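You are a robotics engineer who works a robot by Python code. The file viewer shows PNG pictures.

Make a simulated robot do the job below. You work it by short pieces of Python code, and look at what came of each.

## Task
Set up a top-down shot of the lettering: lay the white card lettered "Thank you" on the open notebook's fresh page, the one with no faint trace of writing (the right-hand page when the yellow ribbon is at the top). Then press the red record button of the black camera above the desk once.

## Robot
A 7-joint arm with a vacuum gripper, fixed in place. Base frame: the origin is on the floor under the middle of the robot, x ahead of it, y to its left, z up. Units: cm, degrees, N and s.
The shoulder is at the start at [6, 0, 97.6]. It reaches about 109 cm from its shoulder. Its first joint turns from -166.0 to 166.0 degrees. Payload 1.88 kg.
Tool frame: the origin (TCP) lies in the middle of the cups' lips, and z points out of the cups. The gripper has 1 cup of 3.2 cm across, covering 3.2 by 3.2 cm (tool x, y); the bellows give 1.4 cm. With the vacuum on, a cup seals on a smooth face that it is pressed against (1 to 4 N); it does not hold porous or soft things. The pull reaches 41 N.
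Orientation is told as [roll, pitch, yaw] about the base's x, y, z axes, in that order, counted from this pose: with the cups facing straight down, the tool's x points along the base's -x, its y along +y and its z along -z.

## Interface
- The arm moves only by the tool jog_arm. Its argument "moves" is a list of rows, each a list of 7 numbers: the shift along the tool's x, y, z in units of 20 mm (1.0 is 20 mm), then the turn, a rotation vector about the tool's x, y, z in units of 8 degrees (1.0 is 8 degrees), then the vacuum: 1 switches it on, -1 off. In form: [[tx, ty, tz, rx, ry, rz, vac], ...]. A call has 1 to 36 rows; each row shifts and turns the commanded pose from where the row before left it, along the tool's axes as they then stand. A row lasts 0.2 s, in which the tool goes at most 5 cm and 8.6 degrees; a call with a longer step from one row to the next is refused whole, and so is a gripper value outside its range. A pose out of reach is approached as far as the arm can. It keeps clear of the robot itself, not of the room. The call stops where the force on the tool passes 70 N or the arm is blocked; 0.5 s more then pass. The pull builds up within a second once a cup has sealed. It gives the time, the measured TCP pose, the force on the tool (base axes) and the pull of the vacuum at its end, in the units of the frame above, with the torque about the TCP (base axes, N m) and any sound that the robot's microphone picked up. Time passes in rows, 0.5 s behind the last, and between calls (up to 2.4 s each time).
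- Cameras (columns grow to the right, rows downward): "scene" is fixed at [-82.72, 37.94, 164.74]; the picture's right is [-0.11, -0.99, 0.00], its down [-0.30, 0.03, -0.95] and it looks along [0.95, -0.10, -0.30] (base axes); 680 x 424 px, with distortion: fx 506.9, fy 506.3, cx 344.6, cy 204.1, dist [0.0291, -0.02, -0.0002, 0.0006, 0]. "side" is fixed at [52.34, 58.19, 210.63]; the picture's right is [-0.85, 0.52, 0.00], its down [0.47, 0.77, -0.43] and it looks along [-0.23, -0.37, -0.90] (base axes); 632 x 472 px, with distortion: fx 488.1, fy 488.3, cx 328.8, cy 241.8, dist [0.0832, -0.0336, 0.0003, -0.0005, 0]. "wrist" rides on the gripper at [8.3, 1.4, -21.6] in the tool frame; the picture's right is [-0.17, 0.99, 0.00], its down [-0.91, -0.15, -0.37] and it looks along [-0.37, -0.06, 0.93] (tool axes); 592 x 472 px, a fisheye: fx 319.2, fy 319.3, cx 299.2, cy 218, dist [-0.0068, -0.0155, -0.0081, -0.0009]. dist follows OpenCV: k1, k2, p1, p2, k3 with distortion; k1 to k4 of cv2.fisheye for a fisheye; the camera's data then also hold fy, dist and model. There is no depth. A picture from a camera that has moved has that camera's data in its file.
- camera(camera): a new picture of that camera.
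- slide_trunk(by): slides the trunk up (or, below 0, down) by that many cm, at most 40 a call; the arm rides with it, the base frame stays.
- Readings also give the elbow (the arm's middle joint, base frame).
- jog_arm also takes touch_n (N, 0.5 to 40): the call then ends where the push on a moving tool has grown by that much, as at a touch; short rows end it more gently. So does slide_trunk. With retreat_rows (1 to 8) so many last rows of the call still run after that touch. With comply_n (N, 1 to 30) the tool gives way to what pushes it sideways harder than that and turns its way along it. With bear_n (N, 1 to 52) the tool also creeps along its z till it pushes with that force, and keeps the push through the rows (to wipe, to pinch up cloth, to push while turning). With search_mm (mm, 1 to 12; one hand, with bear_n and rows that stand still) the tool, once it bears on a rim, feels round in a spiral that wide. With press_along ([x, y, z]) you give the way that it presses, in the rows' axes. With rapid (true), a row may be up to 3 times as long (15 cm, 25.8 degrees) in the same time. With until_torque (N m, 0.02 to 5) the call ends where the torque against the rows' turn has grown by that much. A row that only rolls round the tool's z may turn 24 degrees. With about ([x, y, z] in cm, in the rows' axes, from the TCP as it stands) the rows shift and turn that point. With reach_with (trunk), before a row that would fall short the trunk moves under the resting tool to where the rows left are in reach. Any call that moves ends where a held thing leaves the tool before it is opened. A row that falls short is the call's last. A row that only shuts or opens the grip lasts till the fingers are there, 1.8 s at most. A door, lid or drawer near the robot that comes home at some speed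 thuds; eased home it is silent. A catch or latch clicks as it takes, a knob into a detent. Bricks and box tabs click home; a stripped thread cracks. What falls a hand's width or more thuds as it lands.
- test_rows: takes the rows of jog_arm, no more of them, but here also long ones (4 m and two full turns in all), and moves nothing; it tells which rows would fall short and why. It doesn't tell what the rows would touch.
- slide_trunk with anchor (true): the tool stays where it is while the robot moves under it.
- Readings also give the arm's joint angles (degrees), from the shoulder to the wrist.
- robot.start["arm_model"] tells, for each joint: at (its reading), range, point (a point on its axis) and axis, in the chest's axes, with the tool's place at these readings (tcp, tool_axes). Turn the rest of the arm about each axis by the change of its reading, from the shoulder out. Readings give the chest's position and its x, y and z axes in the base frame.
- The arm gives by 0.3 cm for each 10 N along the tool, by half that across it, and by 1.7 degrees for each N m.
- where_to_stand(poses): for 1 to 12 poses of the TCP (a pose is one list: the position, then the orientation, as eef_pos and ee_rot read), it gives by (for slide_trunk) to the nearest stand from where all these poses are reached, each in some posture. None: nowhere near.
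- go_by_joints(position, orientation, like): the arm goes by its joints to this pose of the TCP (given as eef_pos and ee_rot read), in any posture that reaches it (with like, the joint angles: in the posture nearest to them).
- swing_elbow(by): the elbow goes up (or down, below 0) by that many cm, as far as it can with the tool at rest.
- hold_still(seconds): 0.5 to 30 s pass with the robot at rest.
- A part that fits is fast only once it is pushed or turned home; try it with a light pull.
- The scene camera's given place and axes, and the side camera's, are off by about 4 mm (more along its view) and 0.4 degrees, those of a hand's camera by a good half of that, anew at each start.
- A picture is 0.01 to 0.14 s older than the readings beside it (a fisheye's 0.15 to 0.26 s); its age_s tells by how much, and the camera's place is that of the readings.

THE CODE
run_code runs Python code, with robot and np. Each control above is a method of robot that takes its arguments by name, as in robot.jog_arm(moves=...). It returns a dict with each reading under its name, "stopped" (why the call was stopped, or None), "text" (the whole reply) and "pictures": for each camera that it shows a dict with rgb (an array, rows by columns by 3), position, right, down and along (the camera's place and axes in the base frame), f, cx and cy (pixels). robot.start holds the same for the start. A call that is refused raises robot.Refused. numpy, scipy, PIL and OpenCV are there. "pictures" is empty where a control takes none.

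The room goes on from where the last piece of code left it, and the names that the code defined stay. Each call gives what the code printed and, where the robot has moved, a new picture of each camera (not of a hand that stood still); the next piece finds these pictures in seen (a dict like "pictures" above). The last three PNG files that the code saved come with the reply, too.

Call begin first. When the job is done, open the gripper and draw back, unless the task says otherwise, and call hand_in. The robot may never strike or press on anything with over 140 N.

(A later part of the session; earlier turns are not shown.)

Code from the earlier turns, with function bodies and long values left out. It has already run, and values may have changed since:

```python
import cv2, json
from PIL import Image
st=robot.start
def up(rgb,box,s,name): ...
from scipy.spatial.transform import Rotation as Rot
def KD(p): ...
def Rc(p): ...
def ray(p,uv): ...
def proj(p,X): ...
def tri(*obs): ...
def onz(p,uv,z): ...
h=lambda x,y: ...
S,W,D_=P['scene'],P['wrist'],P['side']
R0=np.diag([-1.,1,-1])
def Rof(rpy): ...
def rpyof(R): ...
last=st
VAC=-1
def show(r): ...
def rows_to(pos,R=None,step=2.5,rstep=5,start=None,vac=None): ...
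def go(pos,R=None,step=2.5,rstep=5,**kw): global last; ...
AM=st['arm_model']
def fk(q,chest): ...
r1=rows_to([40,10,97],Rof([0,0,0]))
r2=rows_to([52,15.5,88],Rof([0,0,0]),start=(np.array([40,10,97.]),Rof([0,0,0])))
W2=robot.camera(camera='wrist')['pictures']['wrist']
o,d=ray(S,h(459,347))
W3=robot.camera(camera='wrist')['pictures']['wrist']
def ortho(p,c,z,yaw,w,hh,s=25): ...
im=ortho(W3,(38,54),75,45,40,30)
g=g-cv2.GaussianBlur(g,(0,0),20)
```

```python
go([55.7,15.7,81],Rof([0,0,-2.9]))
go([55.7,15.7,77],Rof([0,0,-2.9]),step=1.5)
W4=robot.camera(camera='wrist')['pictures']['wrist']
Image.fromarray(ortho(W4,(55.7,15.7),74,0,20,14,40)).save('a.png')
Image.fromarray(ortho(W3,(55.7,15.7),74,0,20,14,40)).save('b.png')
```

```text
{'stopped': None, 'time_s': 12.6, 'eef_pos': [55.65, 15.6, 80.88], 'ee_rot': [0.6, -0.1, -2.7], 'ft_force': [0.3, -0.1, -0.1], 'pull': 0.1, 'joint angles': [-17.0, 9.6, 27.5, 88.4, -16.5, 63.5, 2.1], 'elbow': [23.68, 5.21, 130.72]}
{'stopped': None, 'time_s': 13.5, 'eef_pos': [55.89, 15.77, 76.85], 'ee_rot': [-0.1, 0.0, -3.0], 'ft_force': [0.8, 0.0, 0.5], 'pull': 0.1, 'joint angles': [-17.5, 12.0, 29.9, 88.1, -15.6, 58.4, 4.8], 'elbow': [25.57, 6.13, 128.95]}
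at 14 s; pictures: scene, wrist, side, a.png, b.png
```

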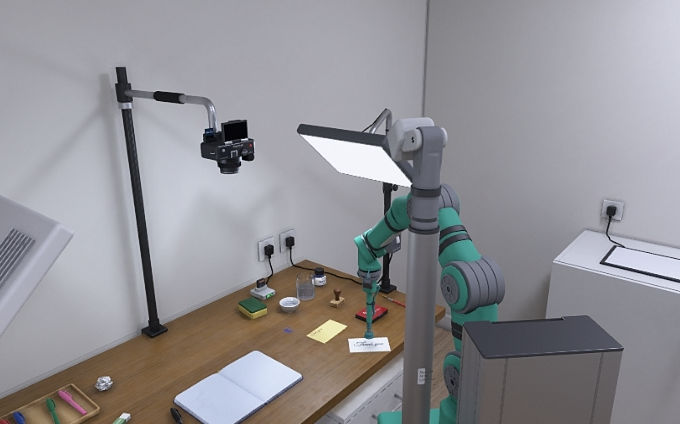

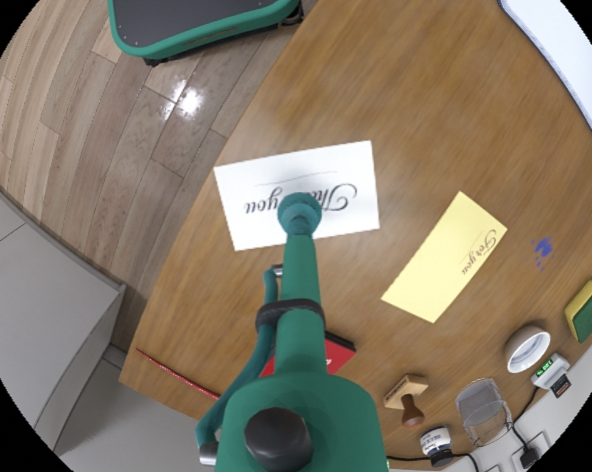

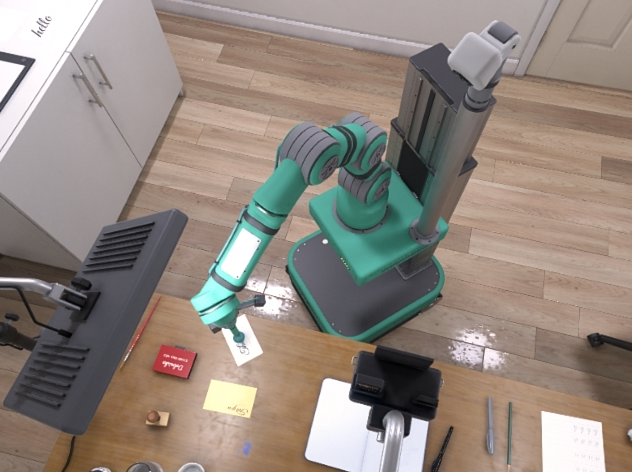

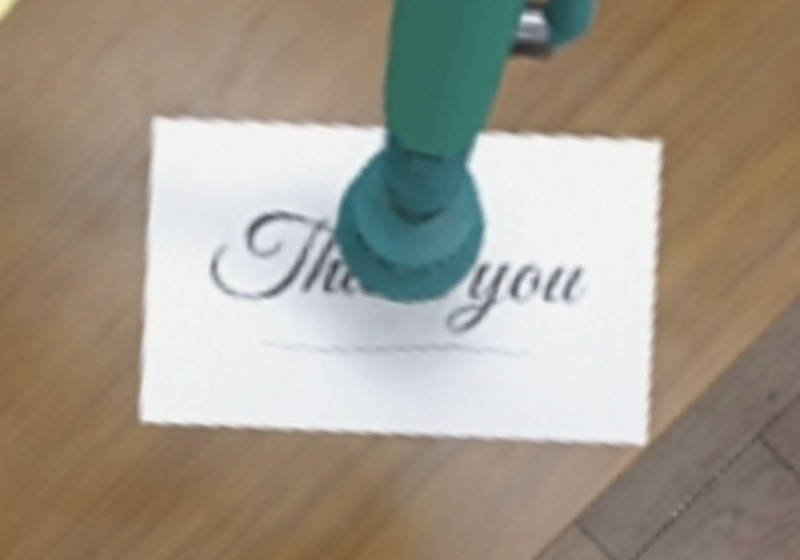

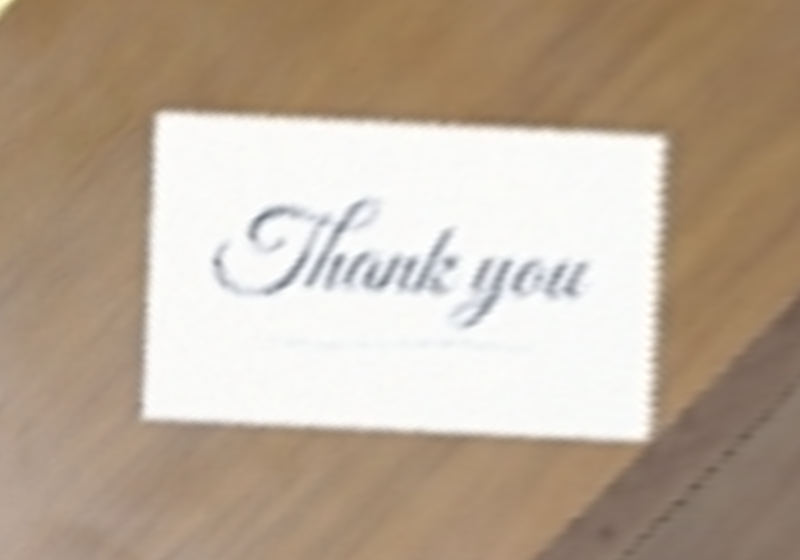

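```python
go([55.7,15.7,73.0],Rof([0,0,-2.7]),step=0.2,touch_n=2.5)
VAC=1
last=robot.jog_arm(moves=[[0,0,0,0,0,0,1]]*5); show(last)
```

```text
{'stopped': "stopped in row 20: the force on the tool changed by as much as was asked; the commanded pose now lies on the row's line, as far along as the tool got", 'time_s': 18.1, 'eef_pos': [55.64, 15.66, 73.49], 'ee_rot': [-0.1, -0.1, -3.0], 'ft_force': [-0.1, 0.3, 2.1], 'pull': 0.1, 'joint angles': [-17.5, 13.6, 32.0, 88.2, -14.3, 53.7, 6.3], 'elbow': [26.38, 6.45, 127.92]}
  >> stopped in row 20: the force on the tool changed by as much as was asked; the commanded pose now lies on the row's line, as far along as the tool got
{'stopped': None, 'time_s': 20.0, 'eef_pos': [55.64, 15.79, 73.47], 'ee_rot': [-0.2, -0.1, -3.0], 'ft_force': [0.7, 0.2, 1.2], 'pull': 17.6, 'joint angles': [-17.6, 13.6, 32.1, 88.2, -14.3, 53.7, 6.4], 'elbow': [26.38, 6.45, 127.92]}
at 20 s; pictures: scene, wrist, side
```

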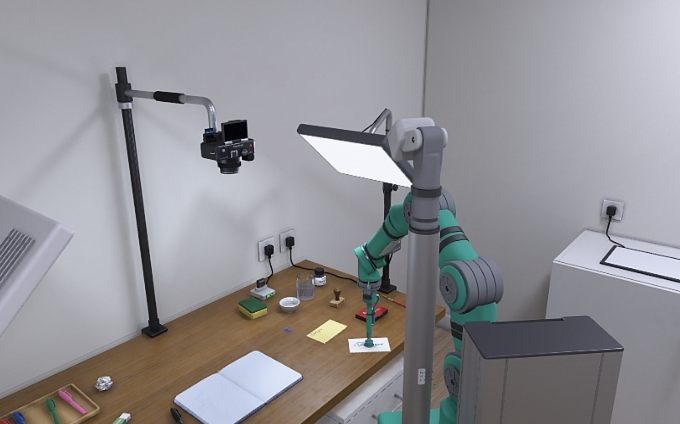

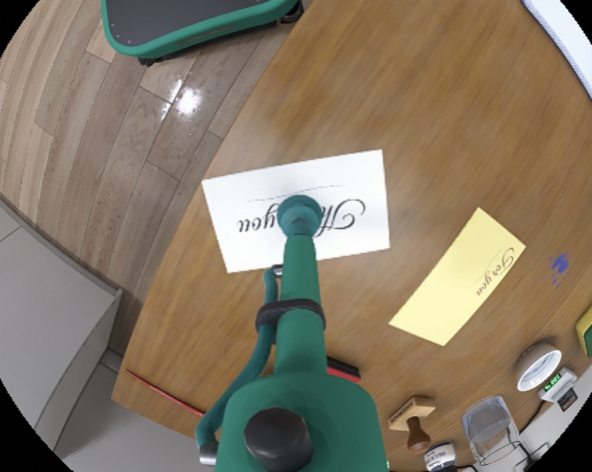

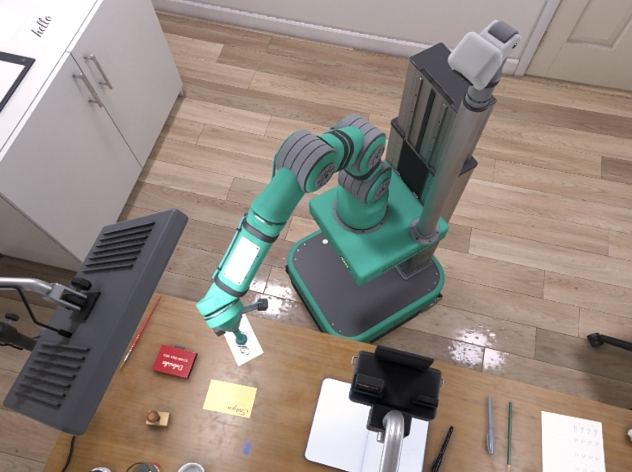

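```python
go([55.65,15.75,76],step=0.4)
go([55.65,15.75,81],step=1.0)
```

```text
{'stopped': None, 'time_s': 22.0, 'eef_pos': [55.6, 15.65, 75.98], 'ee_rot': [-0.2, -0.1, -3.0], 'ft_force': [-0.6, 0.4, -0.3], 'pull': 17.3, 'joint angles': [-17.5, 12.1, 30.6, 88.5, -15.3, 56.9, 5.3], 'elbow': [25.29, 6.31, 128.88]}
{'stopped': None, 'time_s': 23.7, 'eef_pos': [55.56, 15.82, 80.93], 'ee_rot': [-0.2, -0.1, -3.0], 'ft_force': [-0.2, -0.6, -0.5], 'pull': 17.3, 'joint angles': [-17.5, 9.7, 27.4, 88.2, -17.4, 64.0, 3.2], 'elbow': [23.62, 5.51, 130.56]}
at 24 s; pictures: scene, wrist, side
```

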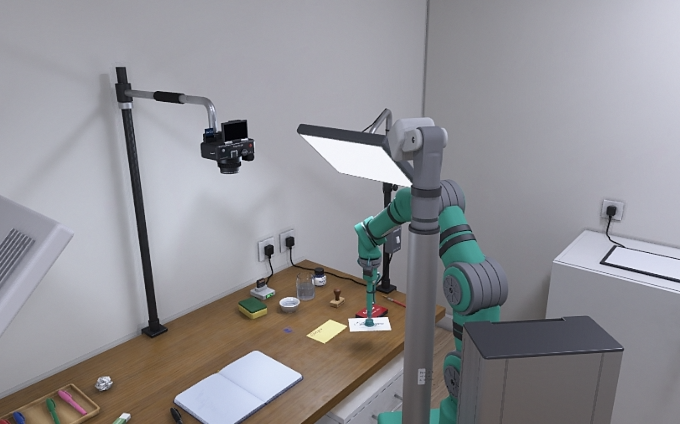

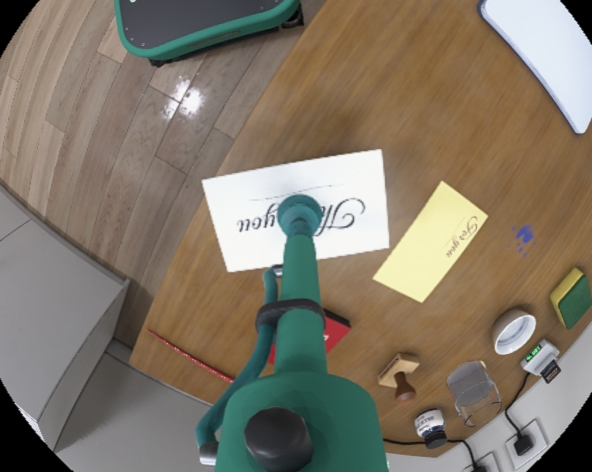

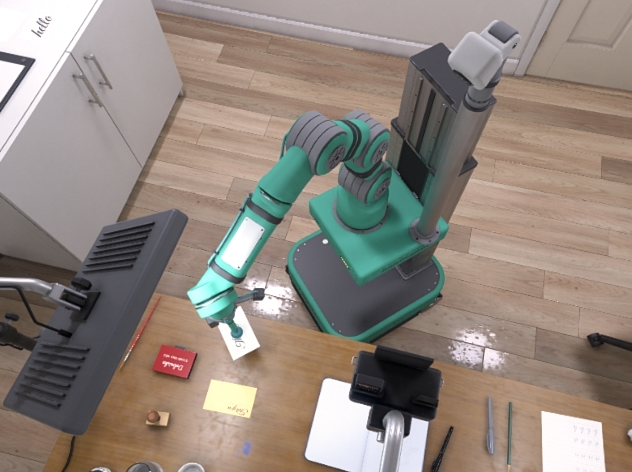

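```python
go([43.45,48.95,81],Rof([0,0,44.6]),step=1.5,rstep=3)
go([43.45,48.95,77.2],Rof([0,0,44.6]),step=0.6)
W5=robot.camera(camera='wrist')['pictures']['wrist']
Image.fromarray(ortho(W5,(43.4,49),75,45,24,26,35)).save('a.png')
Image.fromarray(ortho(W5,(43.4,49),last['eef_pos'][2]+0.5,45,24,26,35)).save('b.png')
```

```text
{'stopped': None, 'time_s': 29.6, 'eef_pos': [43.58, 48.83, 81.23], 'ee_rot': [0.0, -0.2, 44.5], 'ft_force': [-0.4, 0.4, 0.7], 'pull': 17.7, 'joint angles': [-52.4, 26.0, 20.6, 71.1, -20.4, 73.3, -12.6], 'elbow': [21.91, 20.59, 126.39]}
{'stopped': None, 'time_s': 31.9, 'eef_pos': [43.33, 49.09, 76.94], 'ee_rot': [0.0, -0.2, 44.5], 'ft_force': [-0.2, -0.5, 0.1], 'pull': 17.0, 'joint angles': [-52.6, 27.7, 22.9, 71.5, -18.6, 67.9, -10.5], 'elbow': [22.4, 21.88, 124.59]}
at 32 s; pictures: scene, wrist, side, a.png, b.png
```

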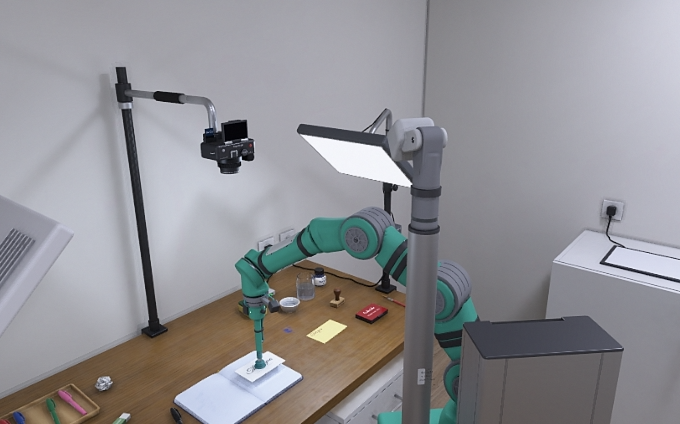

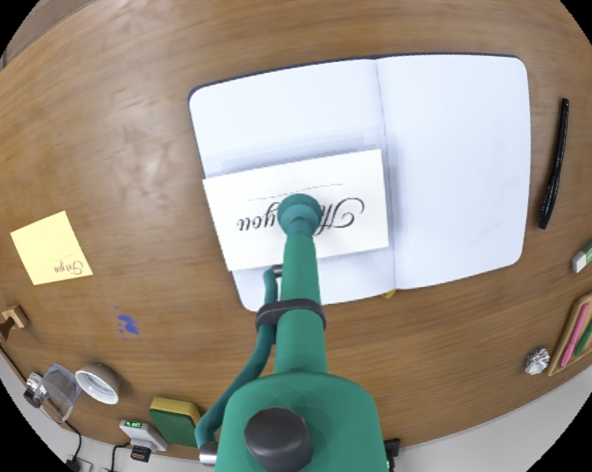

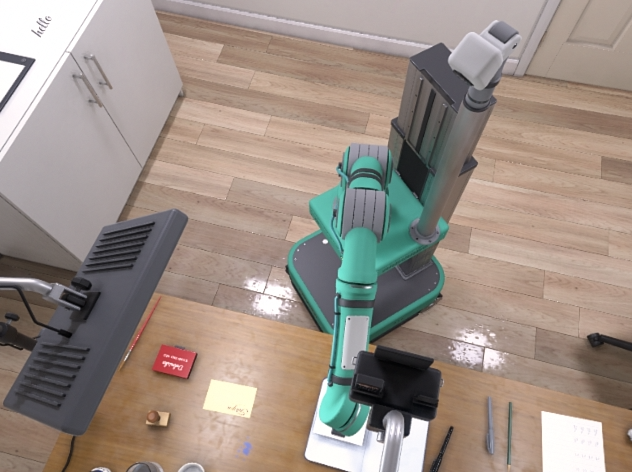

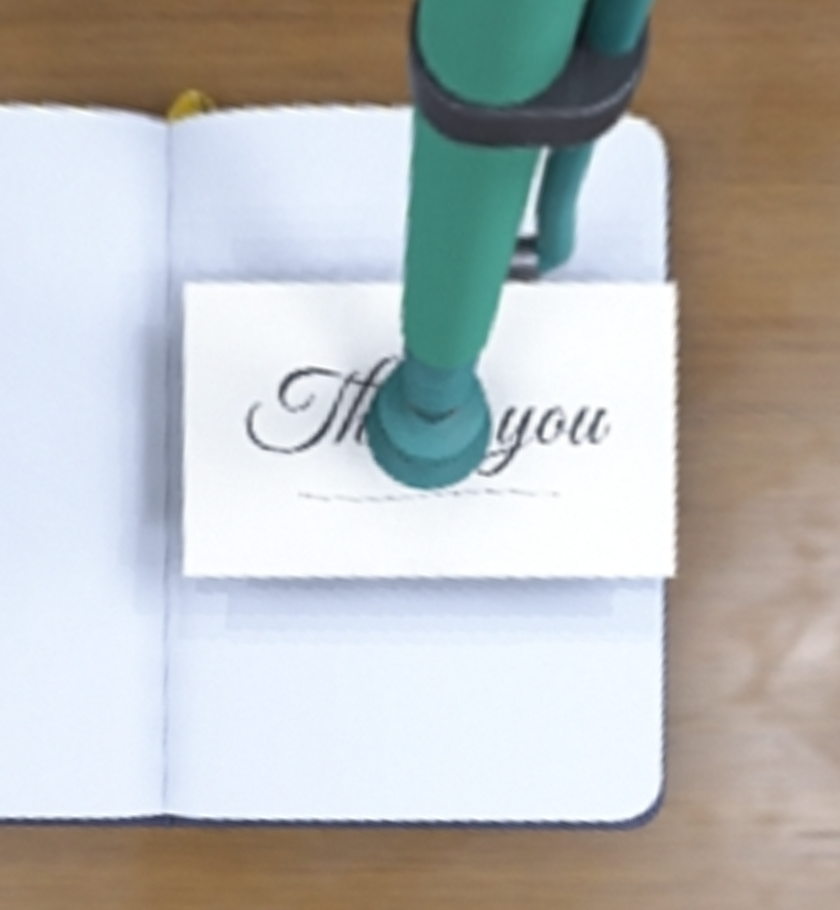

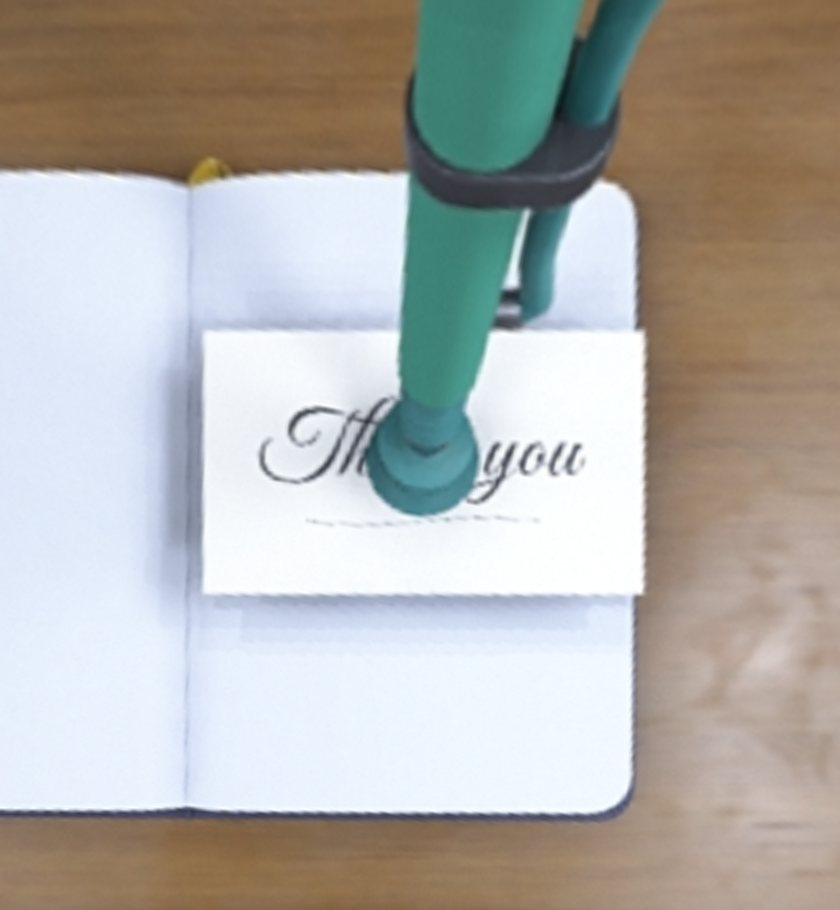

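```python
go([43.3,49.05,73.9],Rof([0,0,44.4]),step=0.15,touch_n=2.0)
W6=robot.camera(camera='wrist')['pictures']['wrist']
Image.fromarray(ortho(W6,(43.4,49),75.1,45,24,26,35)).save('a.png')
```

```text
{'stopped': "stopped in row 19: the force on the tool changed by as much as was asked; the commanded pose now lies on the row's line, as far along as the tool got", 'time_s': 36.1, 'eef_pos': [43.38, 49.03, 74.85], 'ee_rot': [0.0, -0.2, 44.5], 'ft_force': [-0.2, -0.3, 0.8], 'pull': 17.5, 'joint angles': [-52.6, 28.6, 24.1, 71.6, -17.7, 65.1, -9.6], 'elbow': [22.48, 21.98, 123.7]}
  >> stopped in row 19: the force on the tool changed by as much as was asked; the commanded pose now lies on the row's line, as far along as the tool got
at 36 s; pictures: scene, wrist, side, a.png
```

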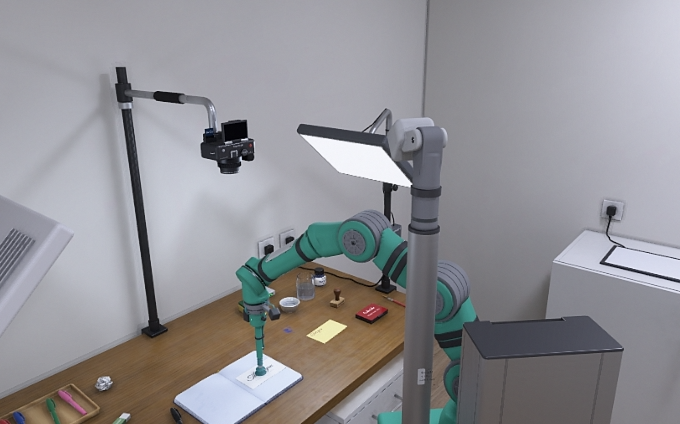

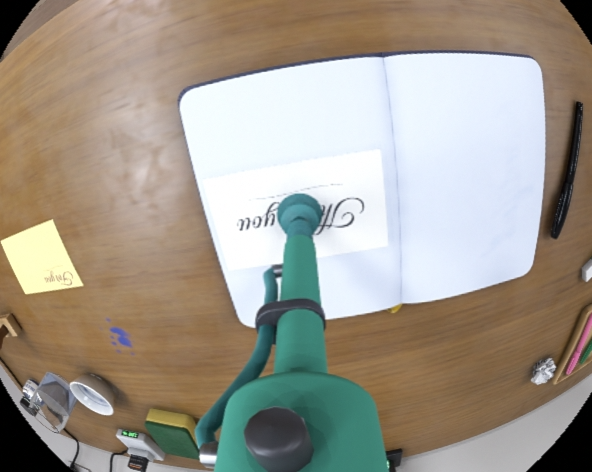

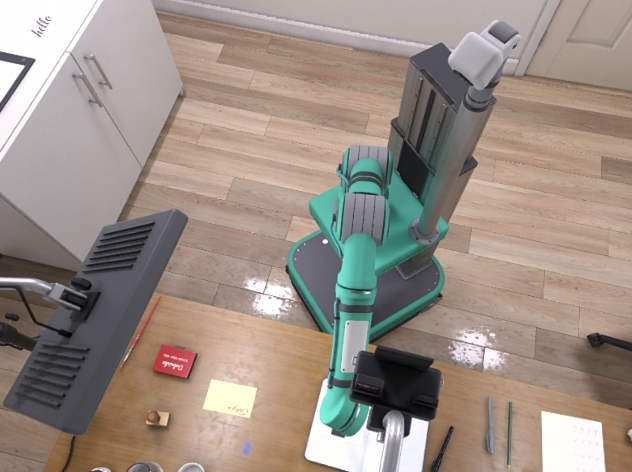

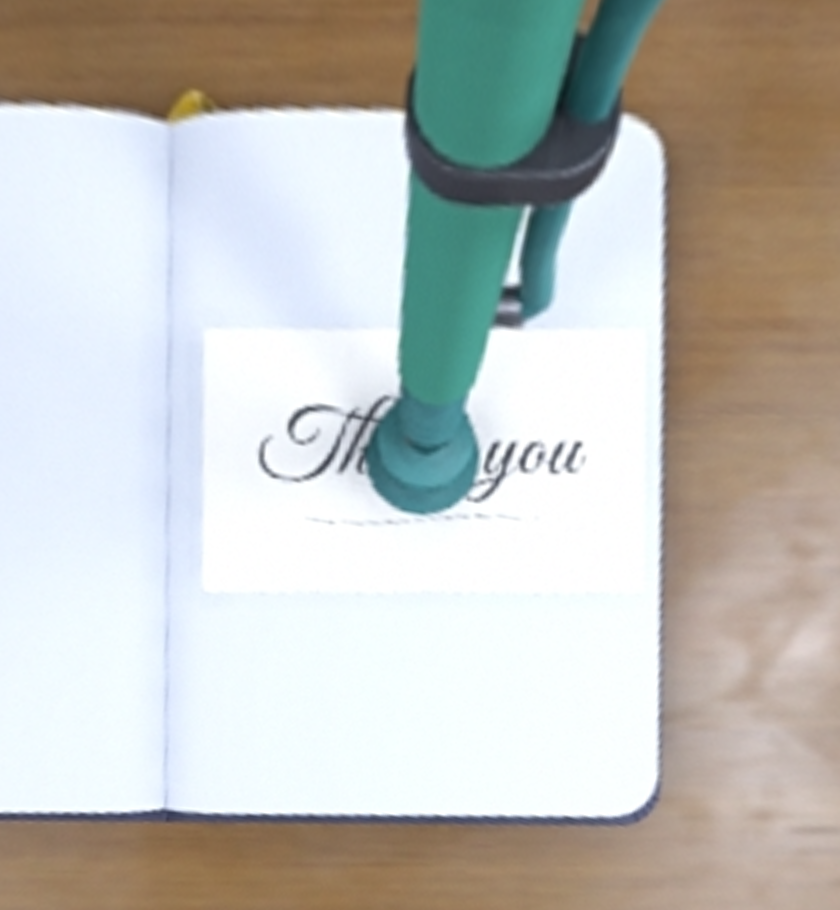

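```python
VAC=-1
last=robot.jog_arm(moves=[[0,0,0,0,0,0,-1]]*7); show(last)
go([43.38,49.03,77],step=0.25)
go([43.38,49.03,83],step=1.0)
go([49,42,84],step=2)
W7=robot.camera(camera='wrist')['pictures']['wrist']
Image.fromarray(ortho(W7,(38,54),75.2,45,40,30)).save('a.png')
```

```text
{'stopped': None, 'time_s': 38.2, 'eef_pos': [43.28, 48.99, 74.87], 'ee_rot': [-0.4, 0.3, 44.5], 'ft_force': [-0.2, -1.0, 0.7], 'pull': 0.1, 'joint angles': [-52.8, 29.1, 23.8, 71.1, -18.4, 66.0, -9.5], 'elbow': [22.77, 22.1, 123.8]}
{'stopped': None, 'time_s': 40.2, 'eef_pos': [43.64, 49.03, 77.05], 'ee_rot': [-0.4, 0.3, 44.5], 'ft_force': [-0.1, 0.1, -0.7], 'pull': 0.1, 'joint angles': [-52.7, 28.1, 22.7, 71.0, -19.2, 68.6, -10.5], 'elbow': [22.44, 21.43, 124.76]}
{'stopped': None, 'time_s': 41.9, 'eef_pos': [43.27, 49.04, 82.96], 'ee_rot': [-0.4, 0.3, 44.5], 'ft_force': [1.3, -0.6, -0.3], 'pull': 0.1, 'joint angles': [-52.8, 25.7, 19.5, 70.5, -21.8, 76.3, -13.0], 'elbow': [21.22, 20.14, 126.48]}
{'stopped': None, 'time_s': 43.3, 'eef_pos': [49.14, 42.03, 83.76], 'ee_rot': [-0.1, 0.3, 44.4], 'ft_force': [-0.5, 0.1, -0.8], 'pull': 0.1, 'joint angles': [-44.3, 22.9, 19.7, 73.3, -21.4, 75.8, -21.5], 'elbow': [23.38, 16.91, 127.86]}
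at 43 s; pictures: scene, wrist, side, a.png
```

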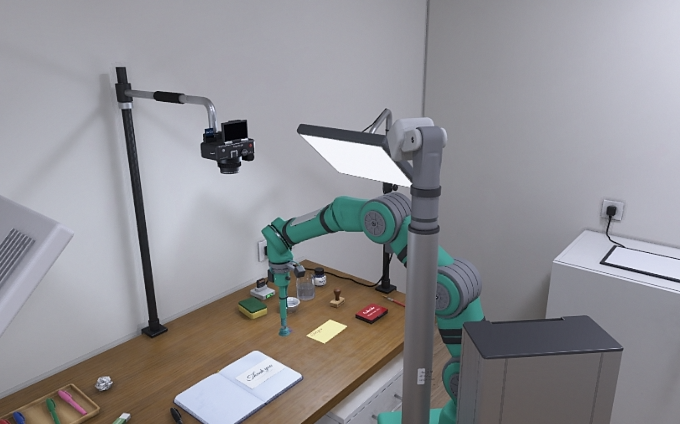

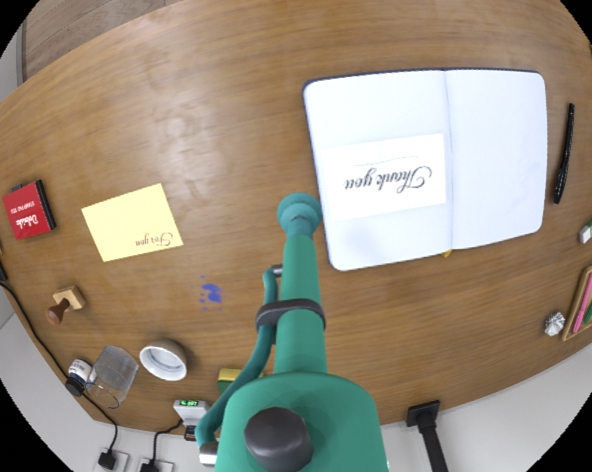

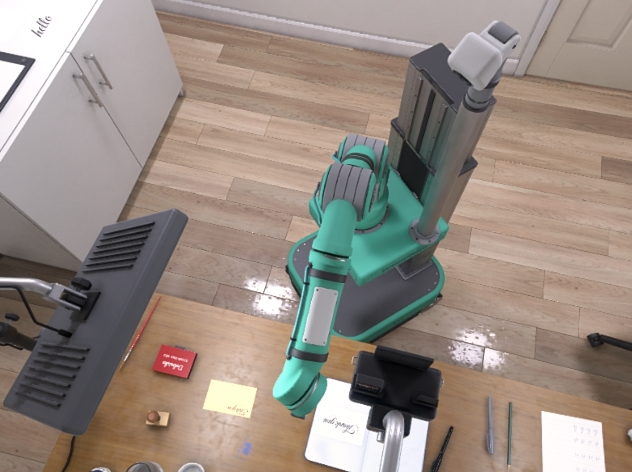

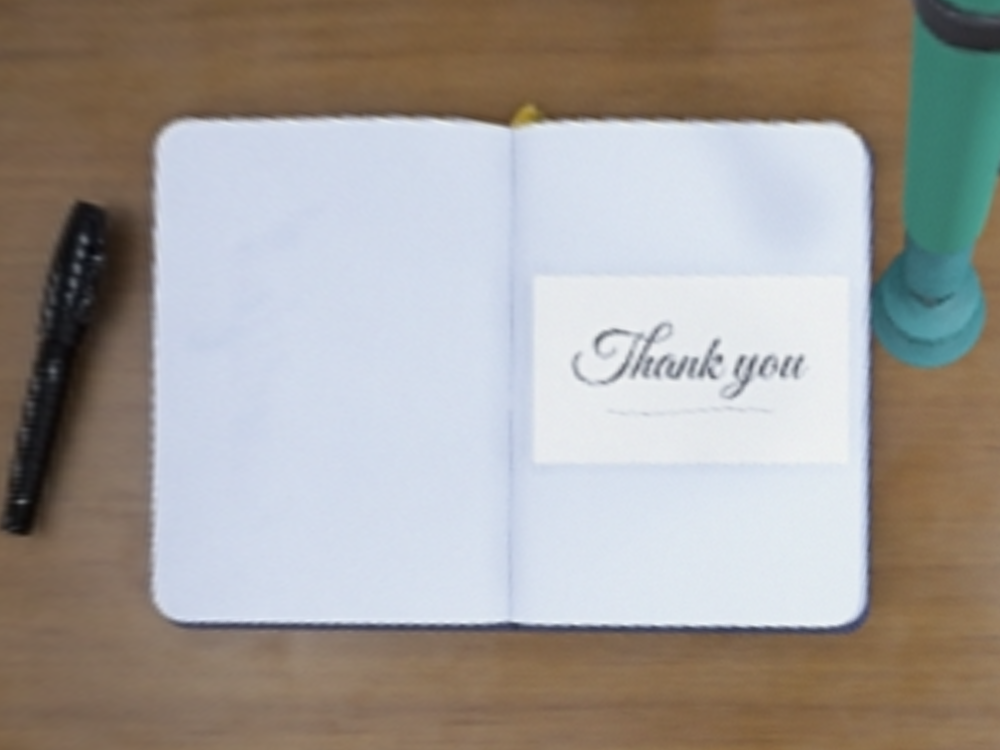

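```python
print('mast',tri((S,h(860,262)),(D_,h(1005,65))),tri((S,h(850,383)),(D_,h(958,200))))
o,d=ray(S,(250.0,144.9)); t=(87.0-o[0]-o[1])/(d[0]+d[1]); B=o+d*t; print('button',B)
print('cam corners',tri((S,(190+640/10-.5,105+345/10-.5)),(D_,(290+412/6-.5,330+128/6-.5))),tri((S,(190+270/10-.5,105+410/10-.5)),(D_,(290+905/6-.5,330+245/6-.5))))
o,d=ray(S,h(148,467)); print('light2',[ (o+d*(z-o[2])/d[2]).round(1) for z in (135,140,142)])
n=np.array([1,1,0])/2**.5
def Rpress(roll,n=n):
    z=n/np.linalg.norm(n); x=np.array([0,0,1.]); x=x-z*(x@z); x/=np.linalg.norm(x); y=np.cross(z,x)
    return np.array([x,y,z]).T@Rot.from_euler('z',roll,degrees=True).as_matrix()
for roll in (0,90,180,-90):
    e=rpyof(Rpress(roll))
    poses=[[*map(float,B-n*s),*map(float,e)] for s in (-1,4,8)]
    print(roll,e.round(1),robot.where_to_stand(poses=poses)['text'])
```

```text
mast (array([ -6.2 ,  16.49, 152.03]), [0.07, 0.07]) (array([ -3.98,  17.53, 140.84]), [1.49, 1.49])
button [ 39.25043526  47.74956474 141.78260645]
cam corners (array([ 40.66,  46.88, 142.95]), [0.07, 0.07]) (array([ 32.6 ,  54.69, 143.04]), [0.06, 0.06])
light2 [array([1.00e-01, 7.39e+01, 1.35e+02]), array([-13.9,  67.9, 140. ]), array([-19.4,  65.4, 142. ])]
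solution.py:74: UserWarning: Gimbal lock detected. Setting third angle to zero since it is not possible to uniquely determine all angles.
0 [135.  90.   0.] by: 0.0
90 [-90.   0. 135.] by: 0.0
180 [ 45. -90.   0.] by: 0.0
-90 [ 90.   0. -45.] by: 0.0
at 43 s; pictures: scene, wrist, side
```

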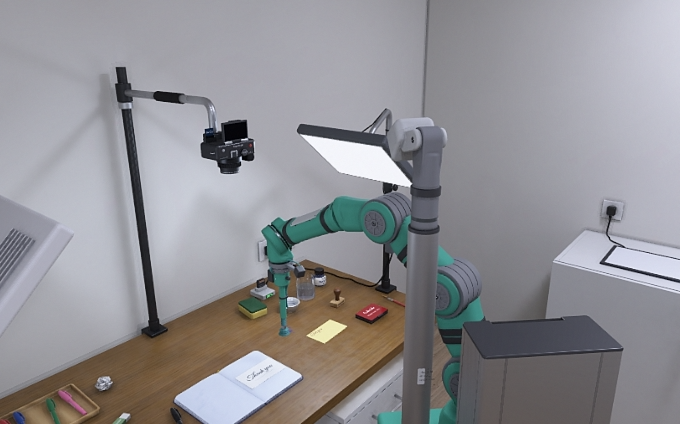

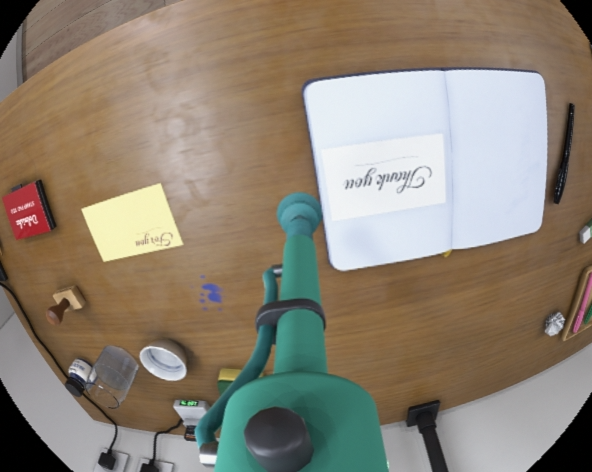

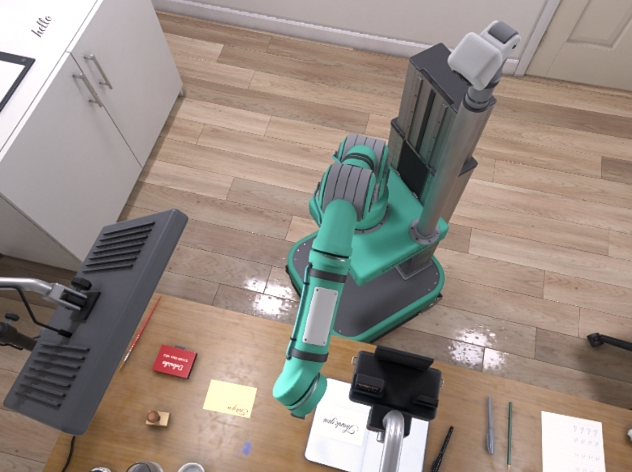

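```python
import warnings; warnings.filterwarnings('ignore')
RP=Rpress(180)
def Rt(a): # a=0 down, 90 level
    return Rot.from_rotvec(np.array([1,-1,0])/2**.5*a,degrees=True).as_matrix()@Rof([0,0,45])
print(np.abs(Rt(90)-RP).max())
def fromwrist(w,a): R=Rt(a); return np.array(w)+R[:,2]*30.6,R
WP=[fromwrist([36,30,121],0),fromwrist([26,26,126],30),fromwrist([18,22,128],60),fromwrist([13,20,132],90),(B-n*7,RP),(B+n*1,RP)]
cur=(np.array(last['eef_pos']),Rof(last['ee_rot'])); rows=[]
for p,R in WP:
    print(p.round(1)); rows+=rows_to(p,R,step=5,rstep=8,start=cur); cur=(p,R)
print(len(rows)); print(robot.test_rows(moves=rows)['text'])
```

```text
1.1102230246251565e-16
[36.  30.  90.4]
[36.8 36.8 99.5]
[ 36.7  40.7 112.7]
[ 34.6  41.6 132. ]
[ 34.3  42.8 141.8]
[ 40.   48.5 141.8]
20
every row is in reach
at 43 s; pictures: scene, wrist, side
```

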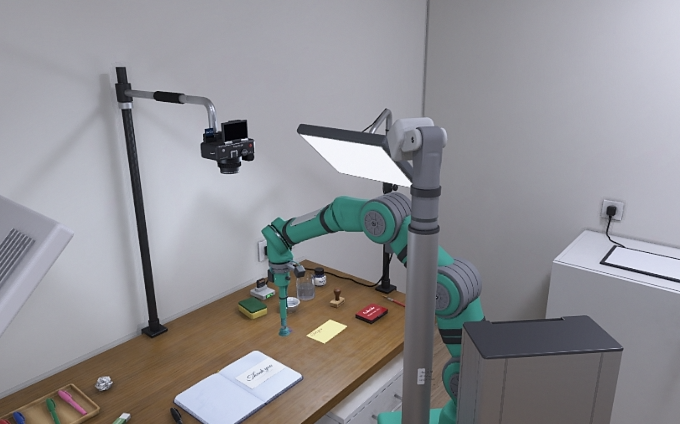

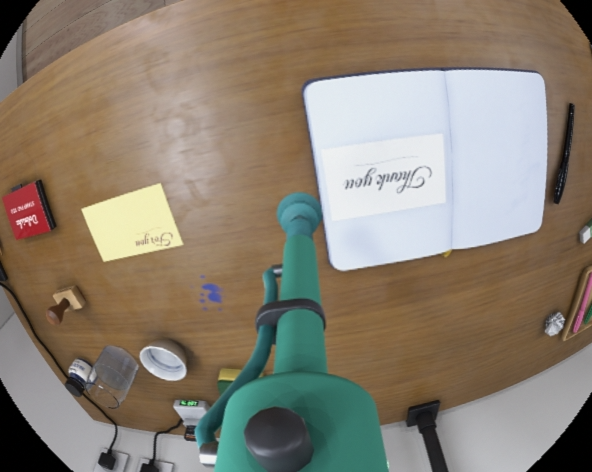

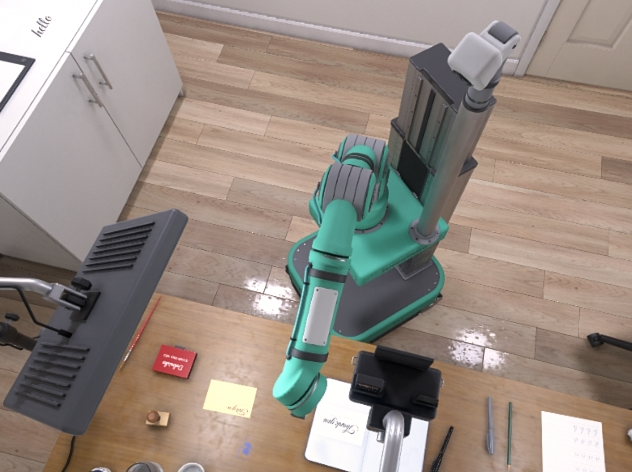

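```python
for p,R in WP[:2]:
    go(p,R,step=2,rstep=3)
print(fk(last['joint angles'],last['chest position'])[0].round(1).tolist())
```

```text
{'stopped': None, 'time_s': 45.8, 'eef_pos': [35.98, 29.88, 90.62], 'ee_rot': [0.0, 0.1, 45.0], 'ft_force': [0.0, -0.5, -0.1], 'pull': 0.2, 'joint angles': [-44.8, -7.8, 23.4, 101.5, -20.5, 74.2, -21.1], 'elbow': [10.71, 4.54, 135.3]}
{'stopped': None, 'time_s': 49.0, 'eef_pos': [36.9, 36.74, 99.23], 'ee_rot': [0.0, -29.9, 45.1], 'ft_force': [0.2, 0.8, 0.0], 'pull': 0.0, 'joint angles': [-52.2, -25.7, 25.7, 110.0, -17.7, 46.8, -1.9], 'elbow': [3.12, -3.68, 135.47]}
[[6.0, 0.0, 80.2], [6.0, -0.0, 97.5], [0.7, -6.8, 115.4], [3.2, -3.7, 135.2], [11.0, 6.5, 134.7], [26.0, 25.8, 125.8], [28.5, 28.3, 119.8], [36.8, 36.7, 99.4]]
at 49 s; pictures: scene, wrist, side
```

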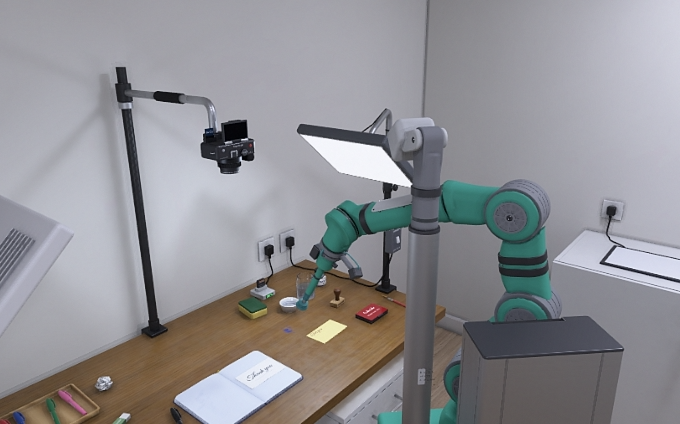

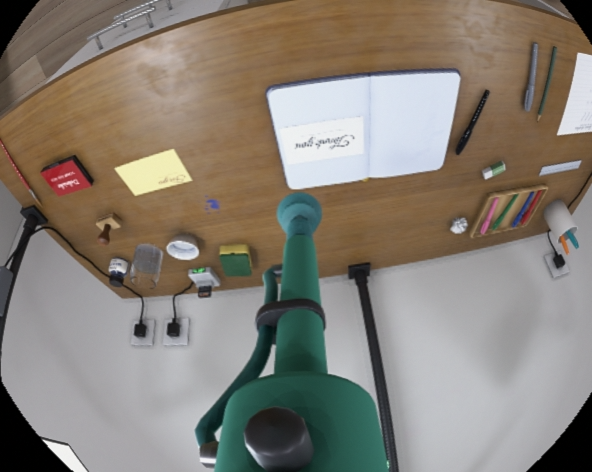

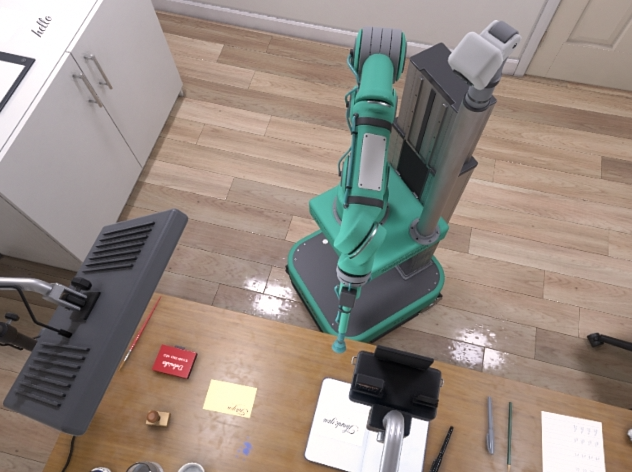

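```python
go(*WP[2],step=2,rstep=3)
go(WP[3][0]-[0,0,4],WP[3][1],step=2,rstep=2.5)
print(fk(last['joint angles'],last['chest position'])[0].round(1).tolist())
```

```text
{'stopped': None, 'time_s': 51.6, 'eef_pos': [36.46, 40.83, 112.94], 'ee_rot': [-0.1, -60.3, 45.5], 'ft_force': [-0.5, -0.4, -0.4], 'pull': 0.0, 'joint angles': [-61.4, -42.7, 31.7, 113.2, -44.6, 26.7, 36.9], 'elbow': [-0.46, -11.67, 132.5]}
{'stopped': None, 'time_s': 54.5, 'eef_pos': [34.88, 41.43, 127.98], 'ee_rot': [-13.8, -89.7, 58.4], 'ft_force': [0.6, -0.1, -0.4], 'pull': 0.0, 'joint angles': [-70.6, -69.9, 62.7, 97.8, -98.3, 30.2, 83.2], 'elbow': [0.37, -16.15, 124.6]}
[[6.0, -0.0, 80.2], [6.0, -0.0, 97.5], [-0.2, -17.6, 104.3], [0.3, -16.3, 124.5], [4.4, -4.7, 128.3], [13.0, 19.9, 128.0], [18.0, 24.8, 128.0], [34.8, 41.3, 127.9]]
at 54 s; pictures: scene, wrist, side
```

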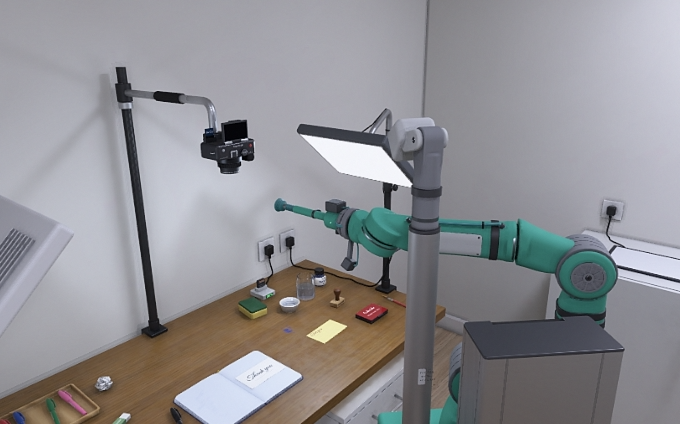

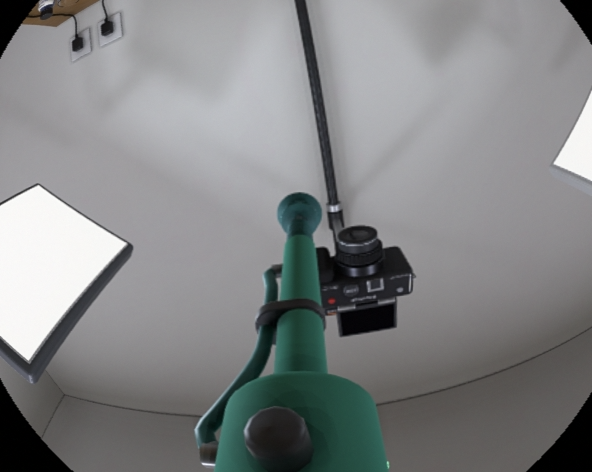

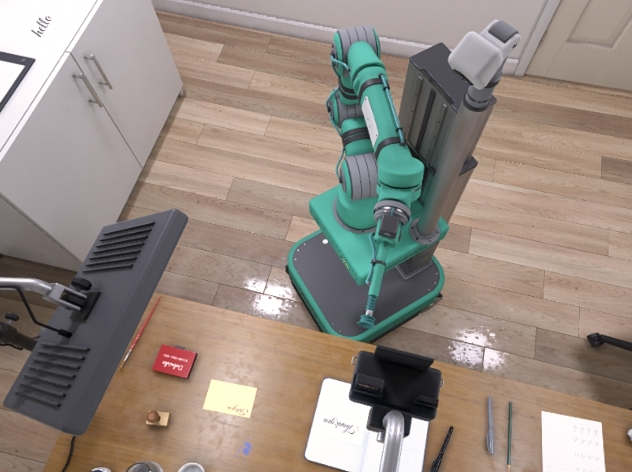

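```python
rr=np.array([1,-1,0])/2**.5; zz=np.array([0,0,1.])
V=[robot.camera(camera='wrist')['pictures']['wrist']]
def snap():
    robot.hold_still(seconds=0.5)
    V.append(robot.camera(camera='wrist')['pictures']['wrist']); return V[-1]
def zoom(p,X,name,half=60,s=8):
    c=proj(p,X)[0].round().astype(int); x0=max(0,c[0]-half); y0=max(0,c[1]-half)
    im=Image.fromarray(p['rgb'][y0:y0+2*half,x0:x0+2*half]); im=im.resize((im.width*s,im.height*s),Image.BICUBIC).rotate(180); im.save(name)
go(B-6*n+5*rr-2*zz,RP,step=1.5); snap(); zoom(V[-1],B-3*rr,'a.png')
go(B-5*n+4*rr+7*zz,RP,step=1.5); snap(); zoom(V[-1],B-3*rr,'b.png')
```

```text
{'stopped': None, 'time_s': 56.7, 'eef_pos': [38.6, 39.97, 139.62], 'ee_rot': [97.0, -89.9, -52.0], 'ft_force': [-0.2, -1.7, -0.4], 'pull': 0.0, 'joint angles': [-59.0, -48.8, 34.1, 97.1, -66.6, 18.2, 56.8], 'elbow': [-2.03, -13.73, 130.83]}
{'stopped': None, 'time_s': 59.0, 'eef_pos': [38.35, 41.34, 148.98], 'ee_rot': [100.2, -89.7, -55.1], 'ft_force': [-0.8, -0.9, 0.6], 'pull': 0.1, 'joint angles': [-61.2, -35.3, 19.6, 88.5, -51.3, 27.0, 35.4], 'elbow': [-0.03, -11.24, 133.86]}
at 59 s; pictures: scene, wrist, side, a.png, b.png
```

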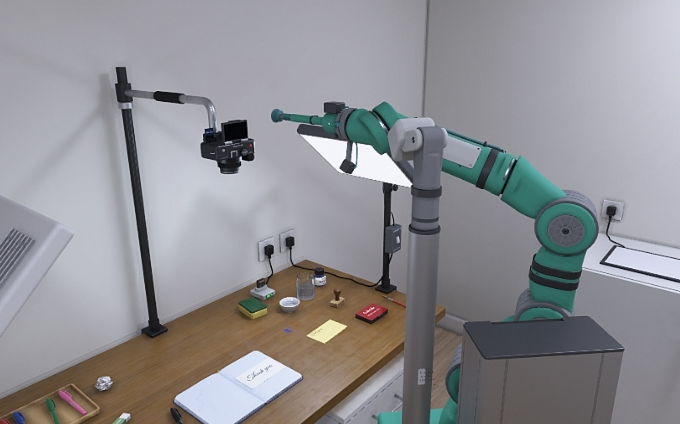

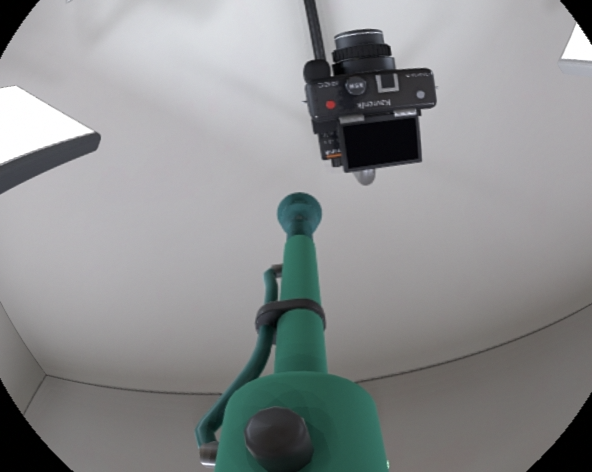

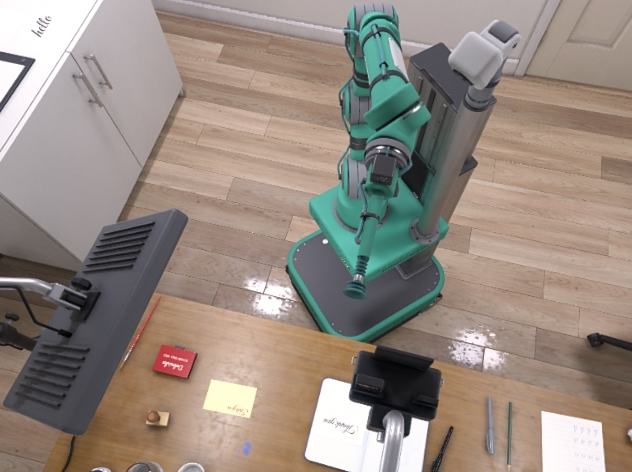

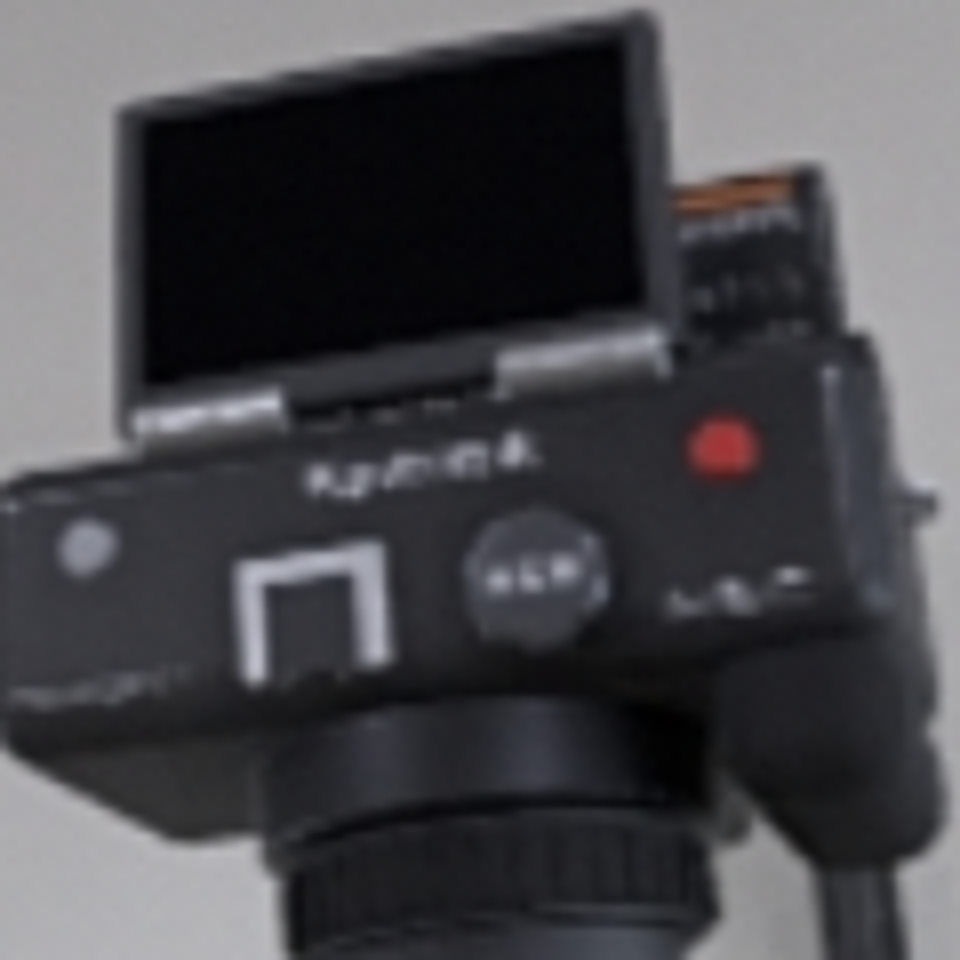

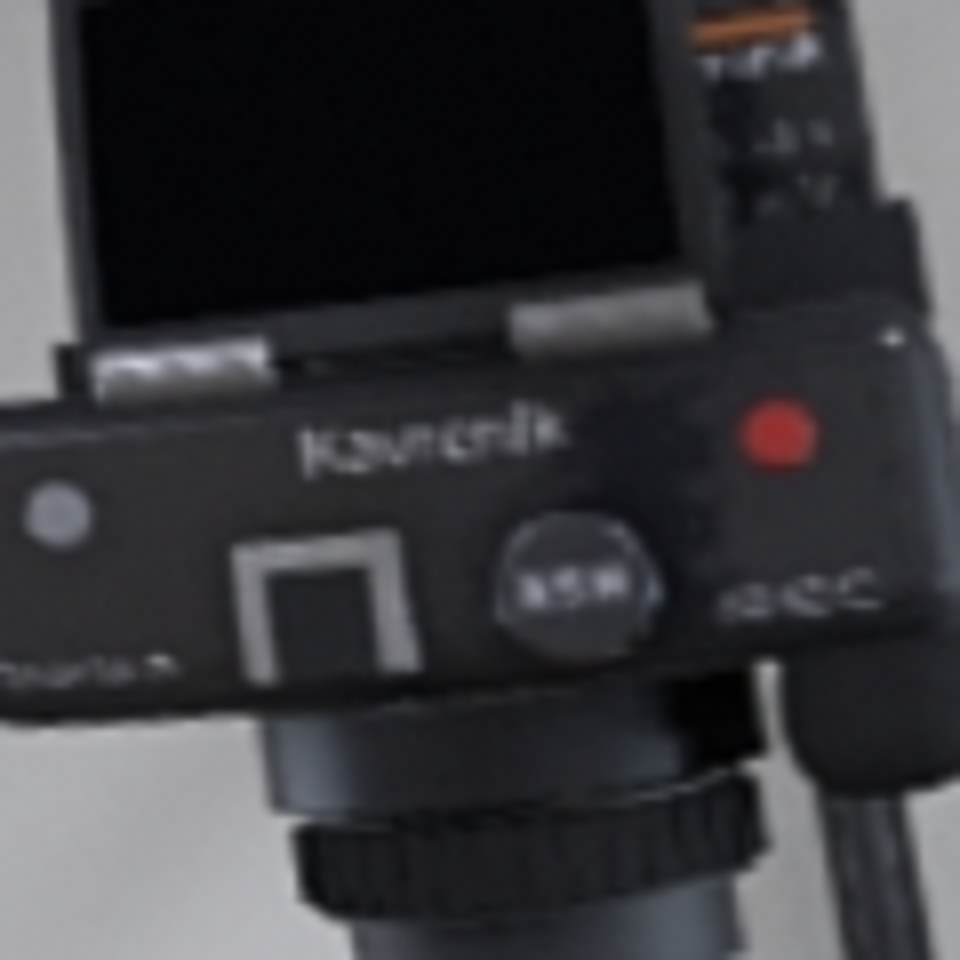

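```python
go(B-4*n+11*rr+5*zz,RP,step=1.5); snap(); zoom(V[-1],B-3*rr,'a.png')
go(B-4*n-3*rr+5*zz,RP,step=1.5); snap(); zoom(V[-1],B-3*rr,'b.png')
def redc(p,X,half=14):
    c=proj(p,X)[0].round().astype(int); a=p['rgb'][c[1]-half:c[1]+half,c[0]-half:c[0]+half].astype(float)
    w=np.clip(a[...,0]-(a[...,1]+a[...,2])/2-25,0,None); Y,Xx=np.mgrid[:2*half,:2*half]
    return np.array([(w*Xx).sum()/w.sum()+c[0]-half,(w*Y).sum()/w.sum()+c[1]-half]),(w>w.max()/2).sum()
obs=[(p,redc(p,B)[0]) for p in V]
print([(o[1].round(1),redc(o[0],B)[1]) for o in obs])
B1,res=tri(*obs); print(B1,res, B1@n,B1@rr)
print(tri(*obs,(S,redc(S,B,5)[0])))
```

```text
{'stopped': None, 'time_s': 61.1, 'eef_pos': [44.13, 37.16, 146.85], 'ee_rot': [-98.8, -89.7, 143.5], 'ft_force': [0.5, -0.8, 0.1], 'pull': 0.0, 'joint angles': [-43.3, -33.0, 13.8, 96.0, 3.1, 15.3, -10.9], 'elbow': [-3.89, -9.14, 134.34]}
{'stopped': None, 'time_s': 63.8, 'eef_pos': [34.41, 46.96, 146.81], 'ee_rot': [-89.9, -89.7, 134.8], 'ft_force': [-0.3, 0.8, -1.0], 'pull': 0.2, 'joint angles': [-75.0, -35.4, 28.2, 83.5, -77.5, 38.0, 54.0], 'elbow': [3.42, -9.68, 133.98]}
[(array([331.2, 301.1]), np.int64(18)), (array([355. , 201.5]), np.int64(31)), (array([330.2, 104.2]), np.int64(40)), (array([419.4, 122. ]), np.int64(41)), (array([253.4, 145.3]), np.int64(41))]
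[ 39.39  47.78 141.74] [0.06, 0.12, 0.11, 0.04, 0.06] 61.63849811603134 -5.932625894155132
(array([ 39.39,  47.79, 141.74]), [0.07, 0.12, 0.11, 0.04, 0.06, 0.02])
at 64 s; pictures: scene, wrist, side, a.png, b.png
```

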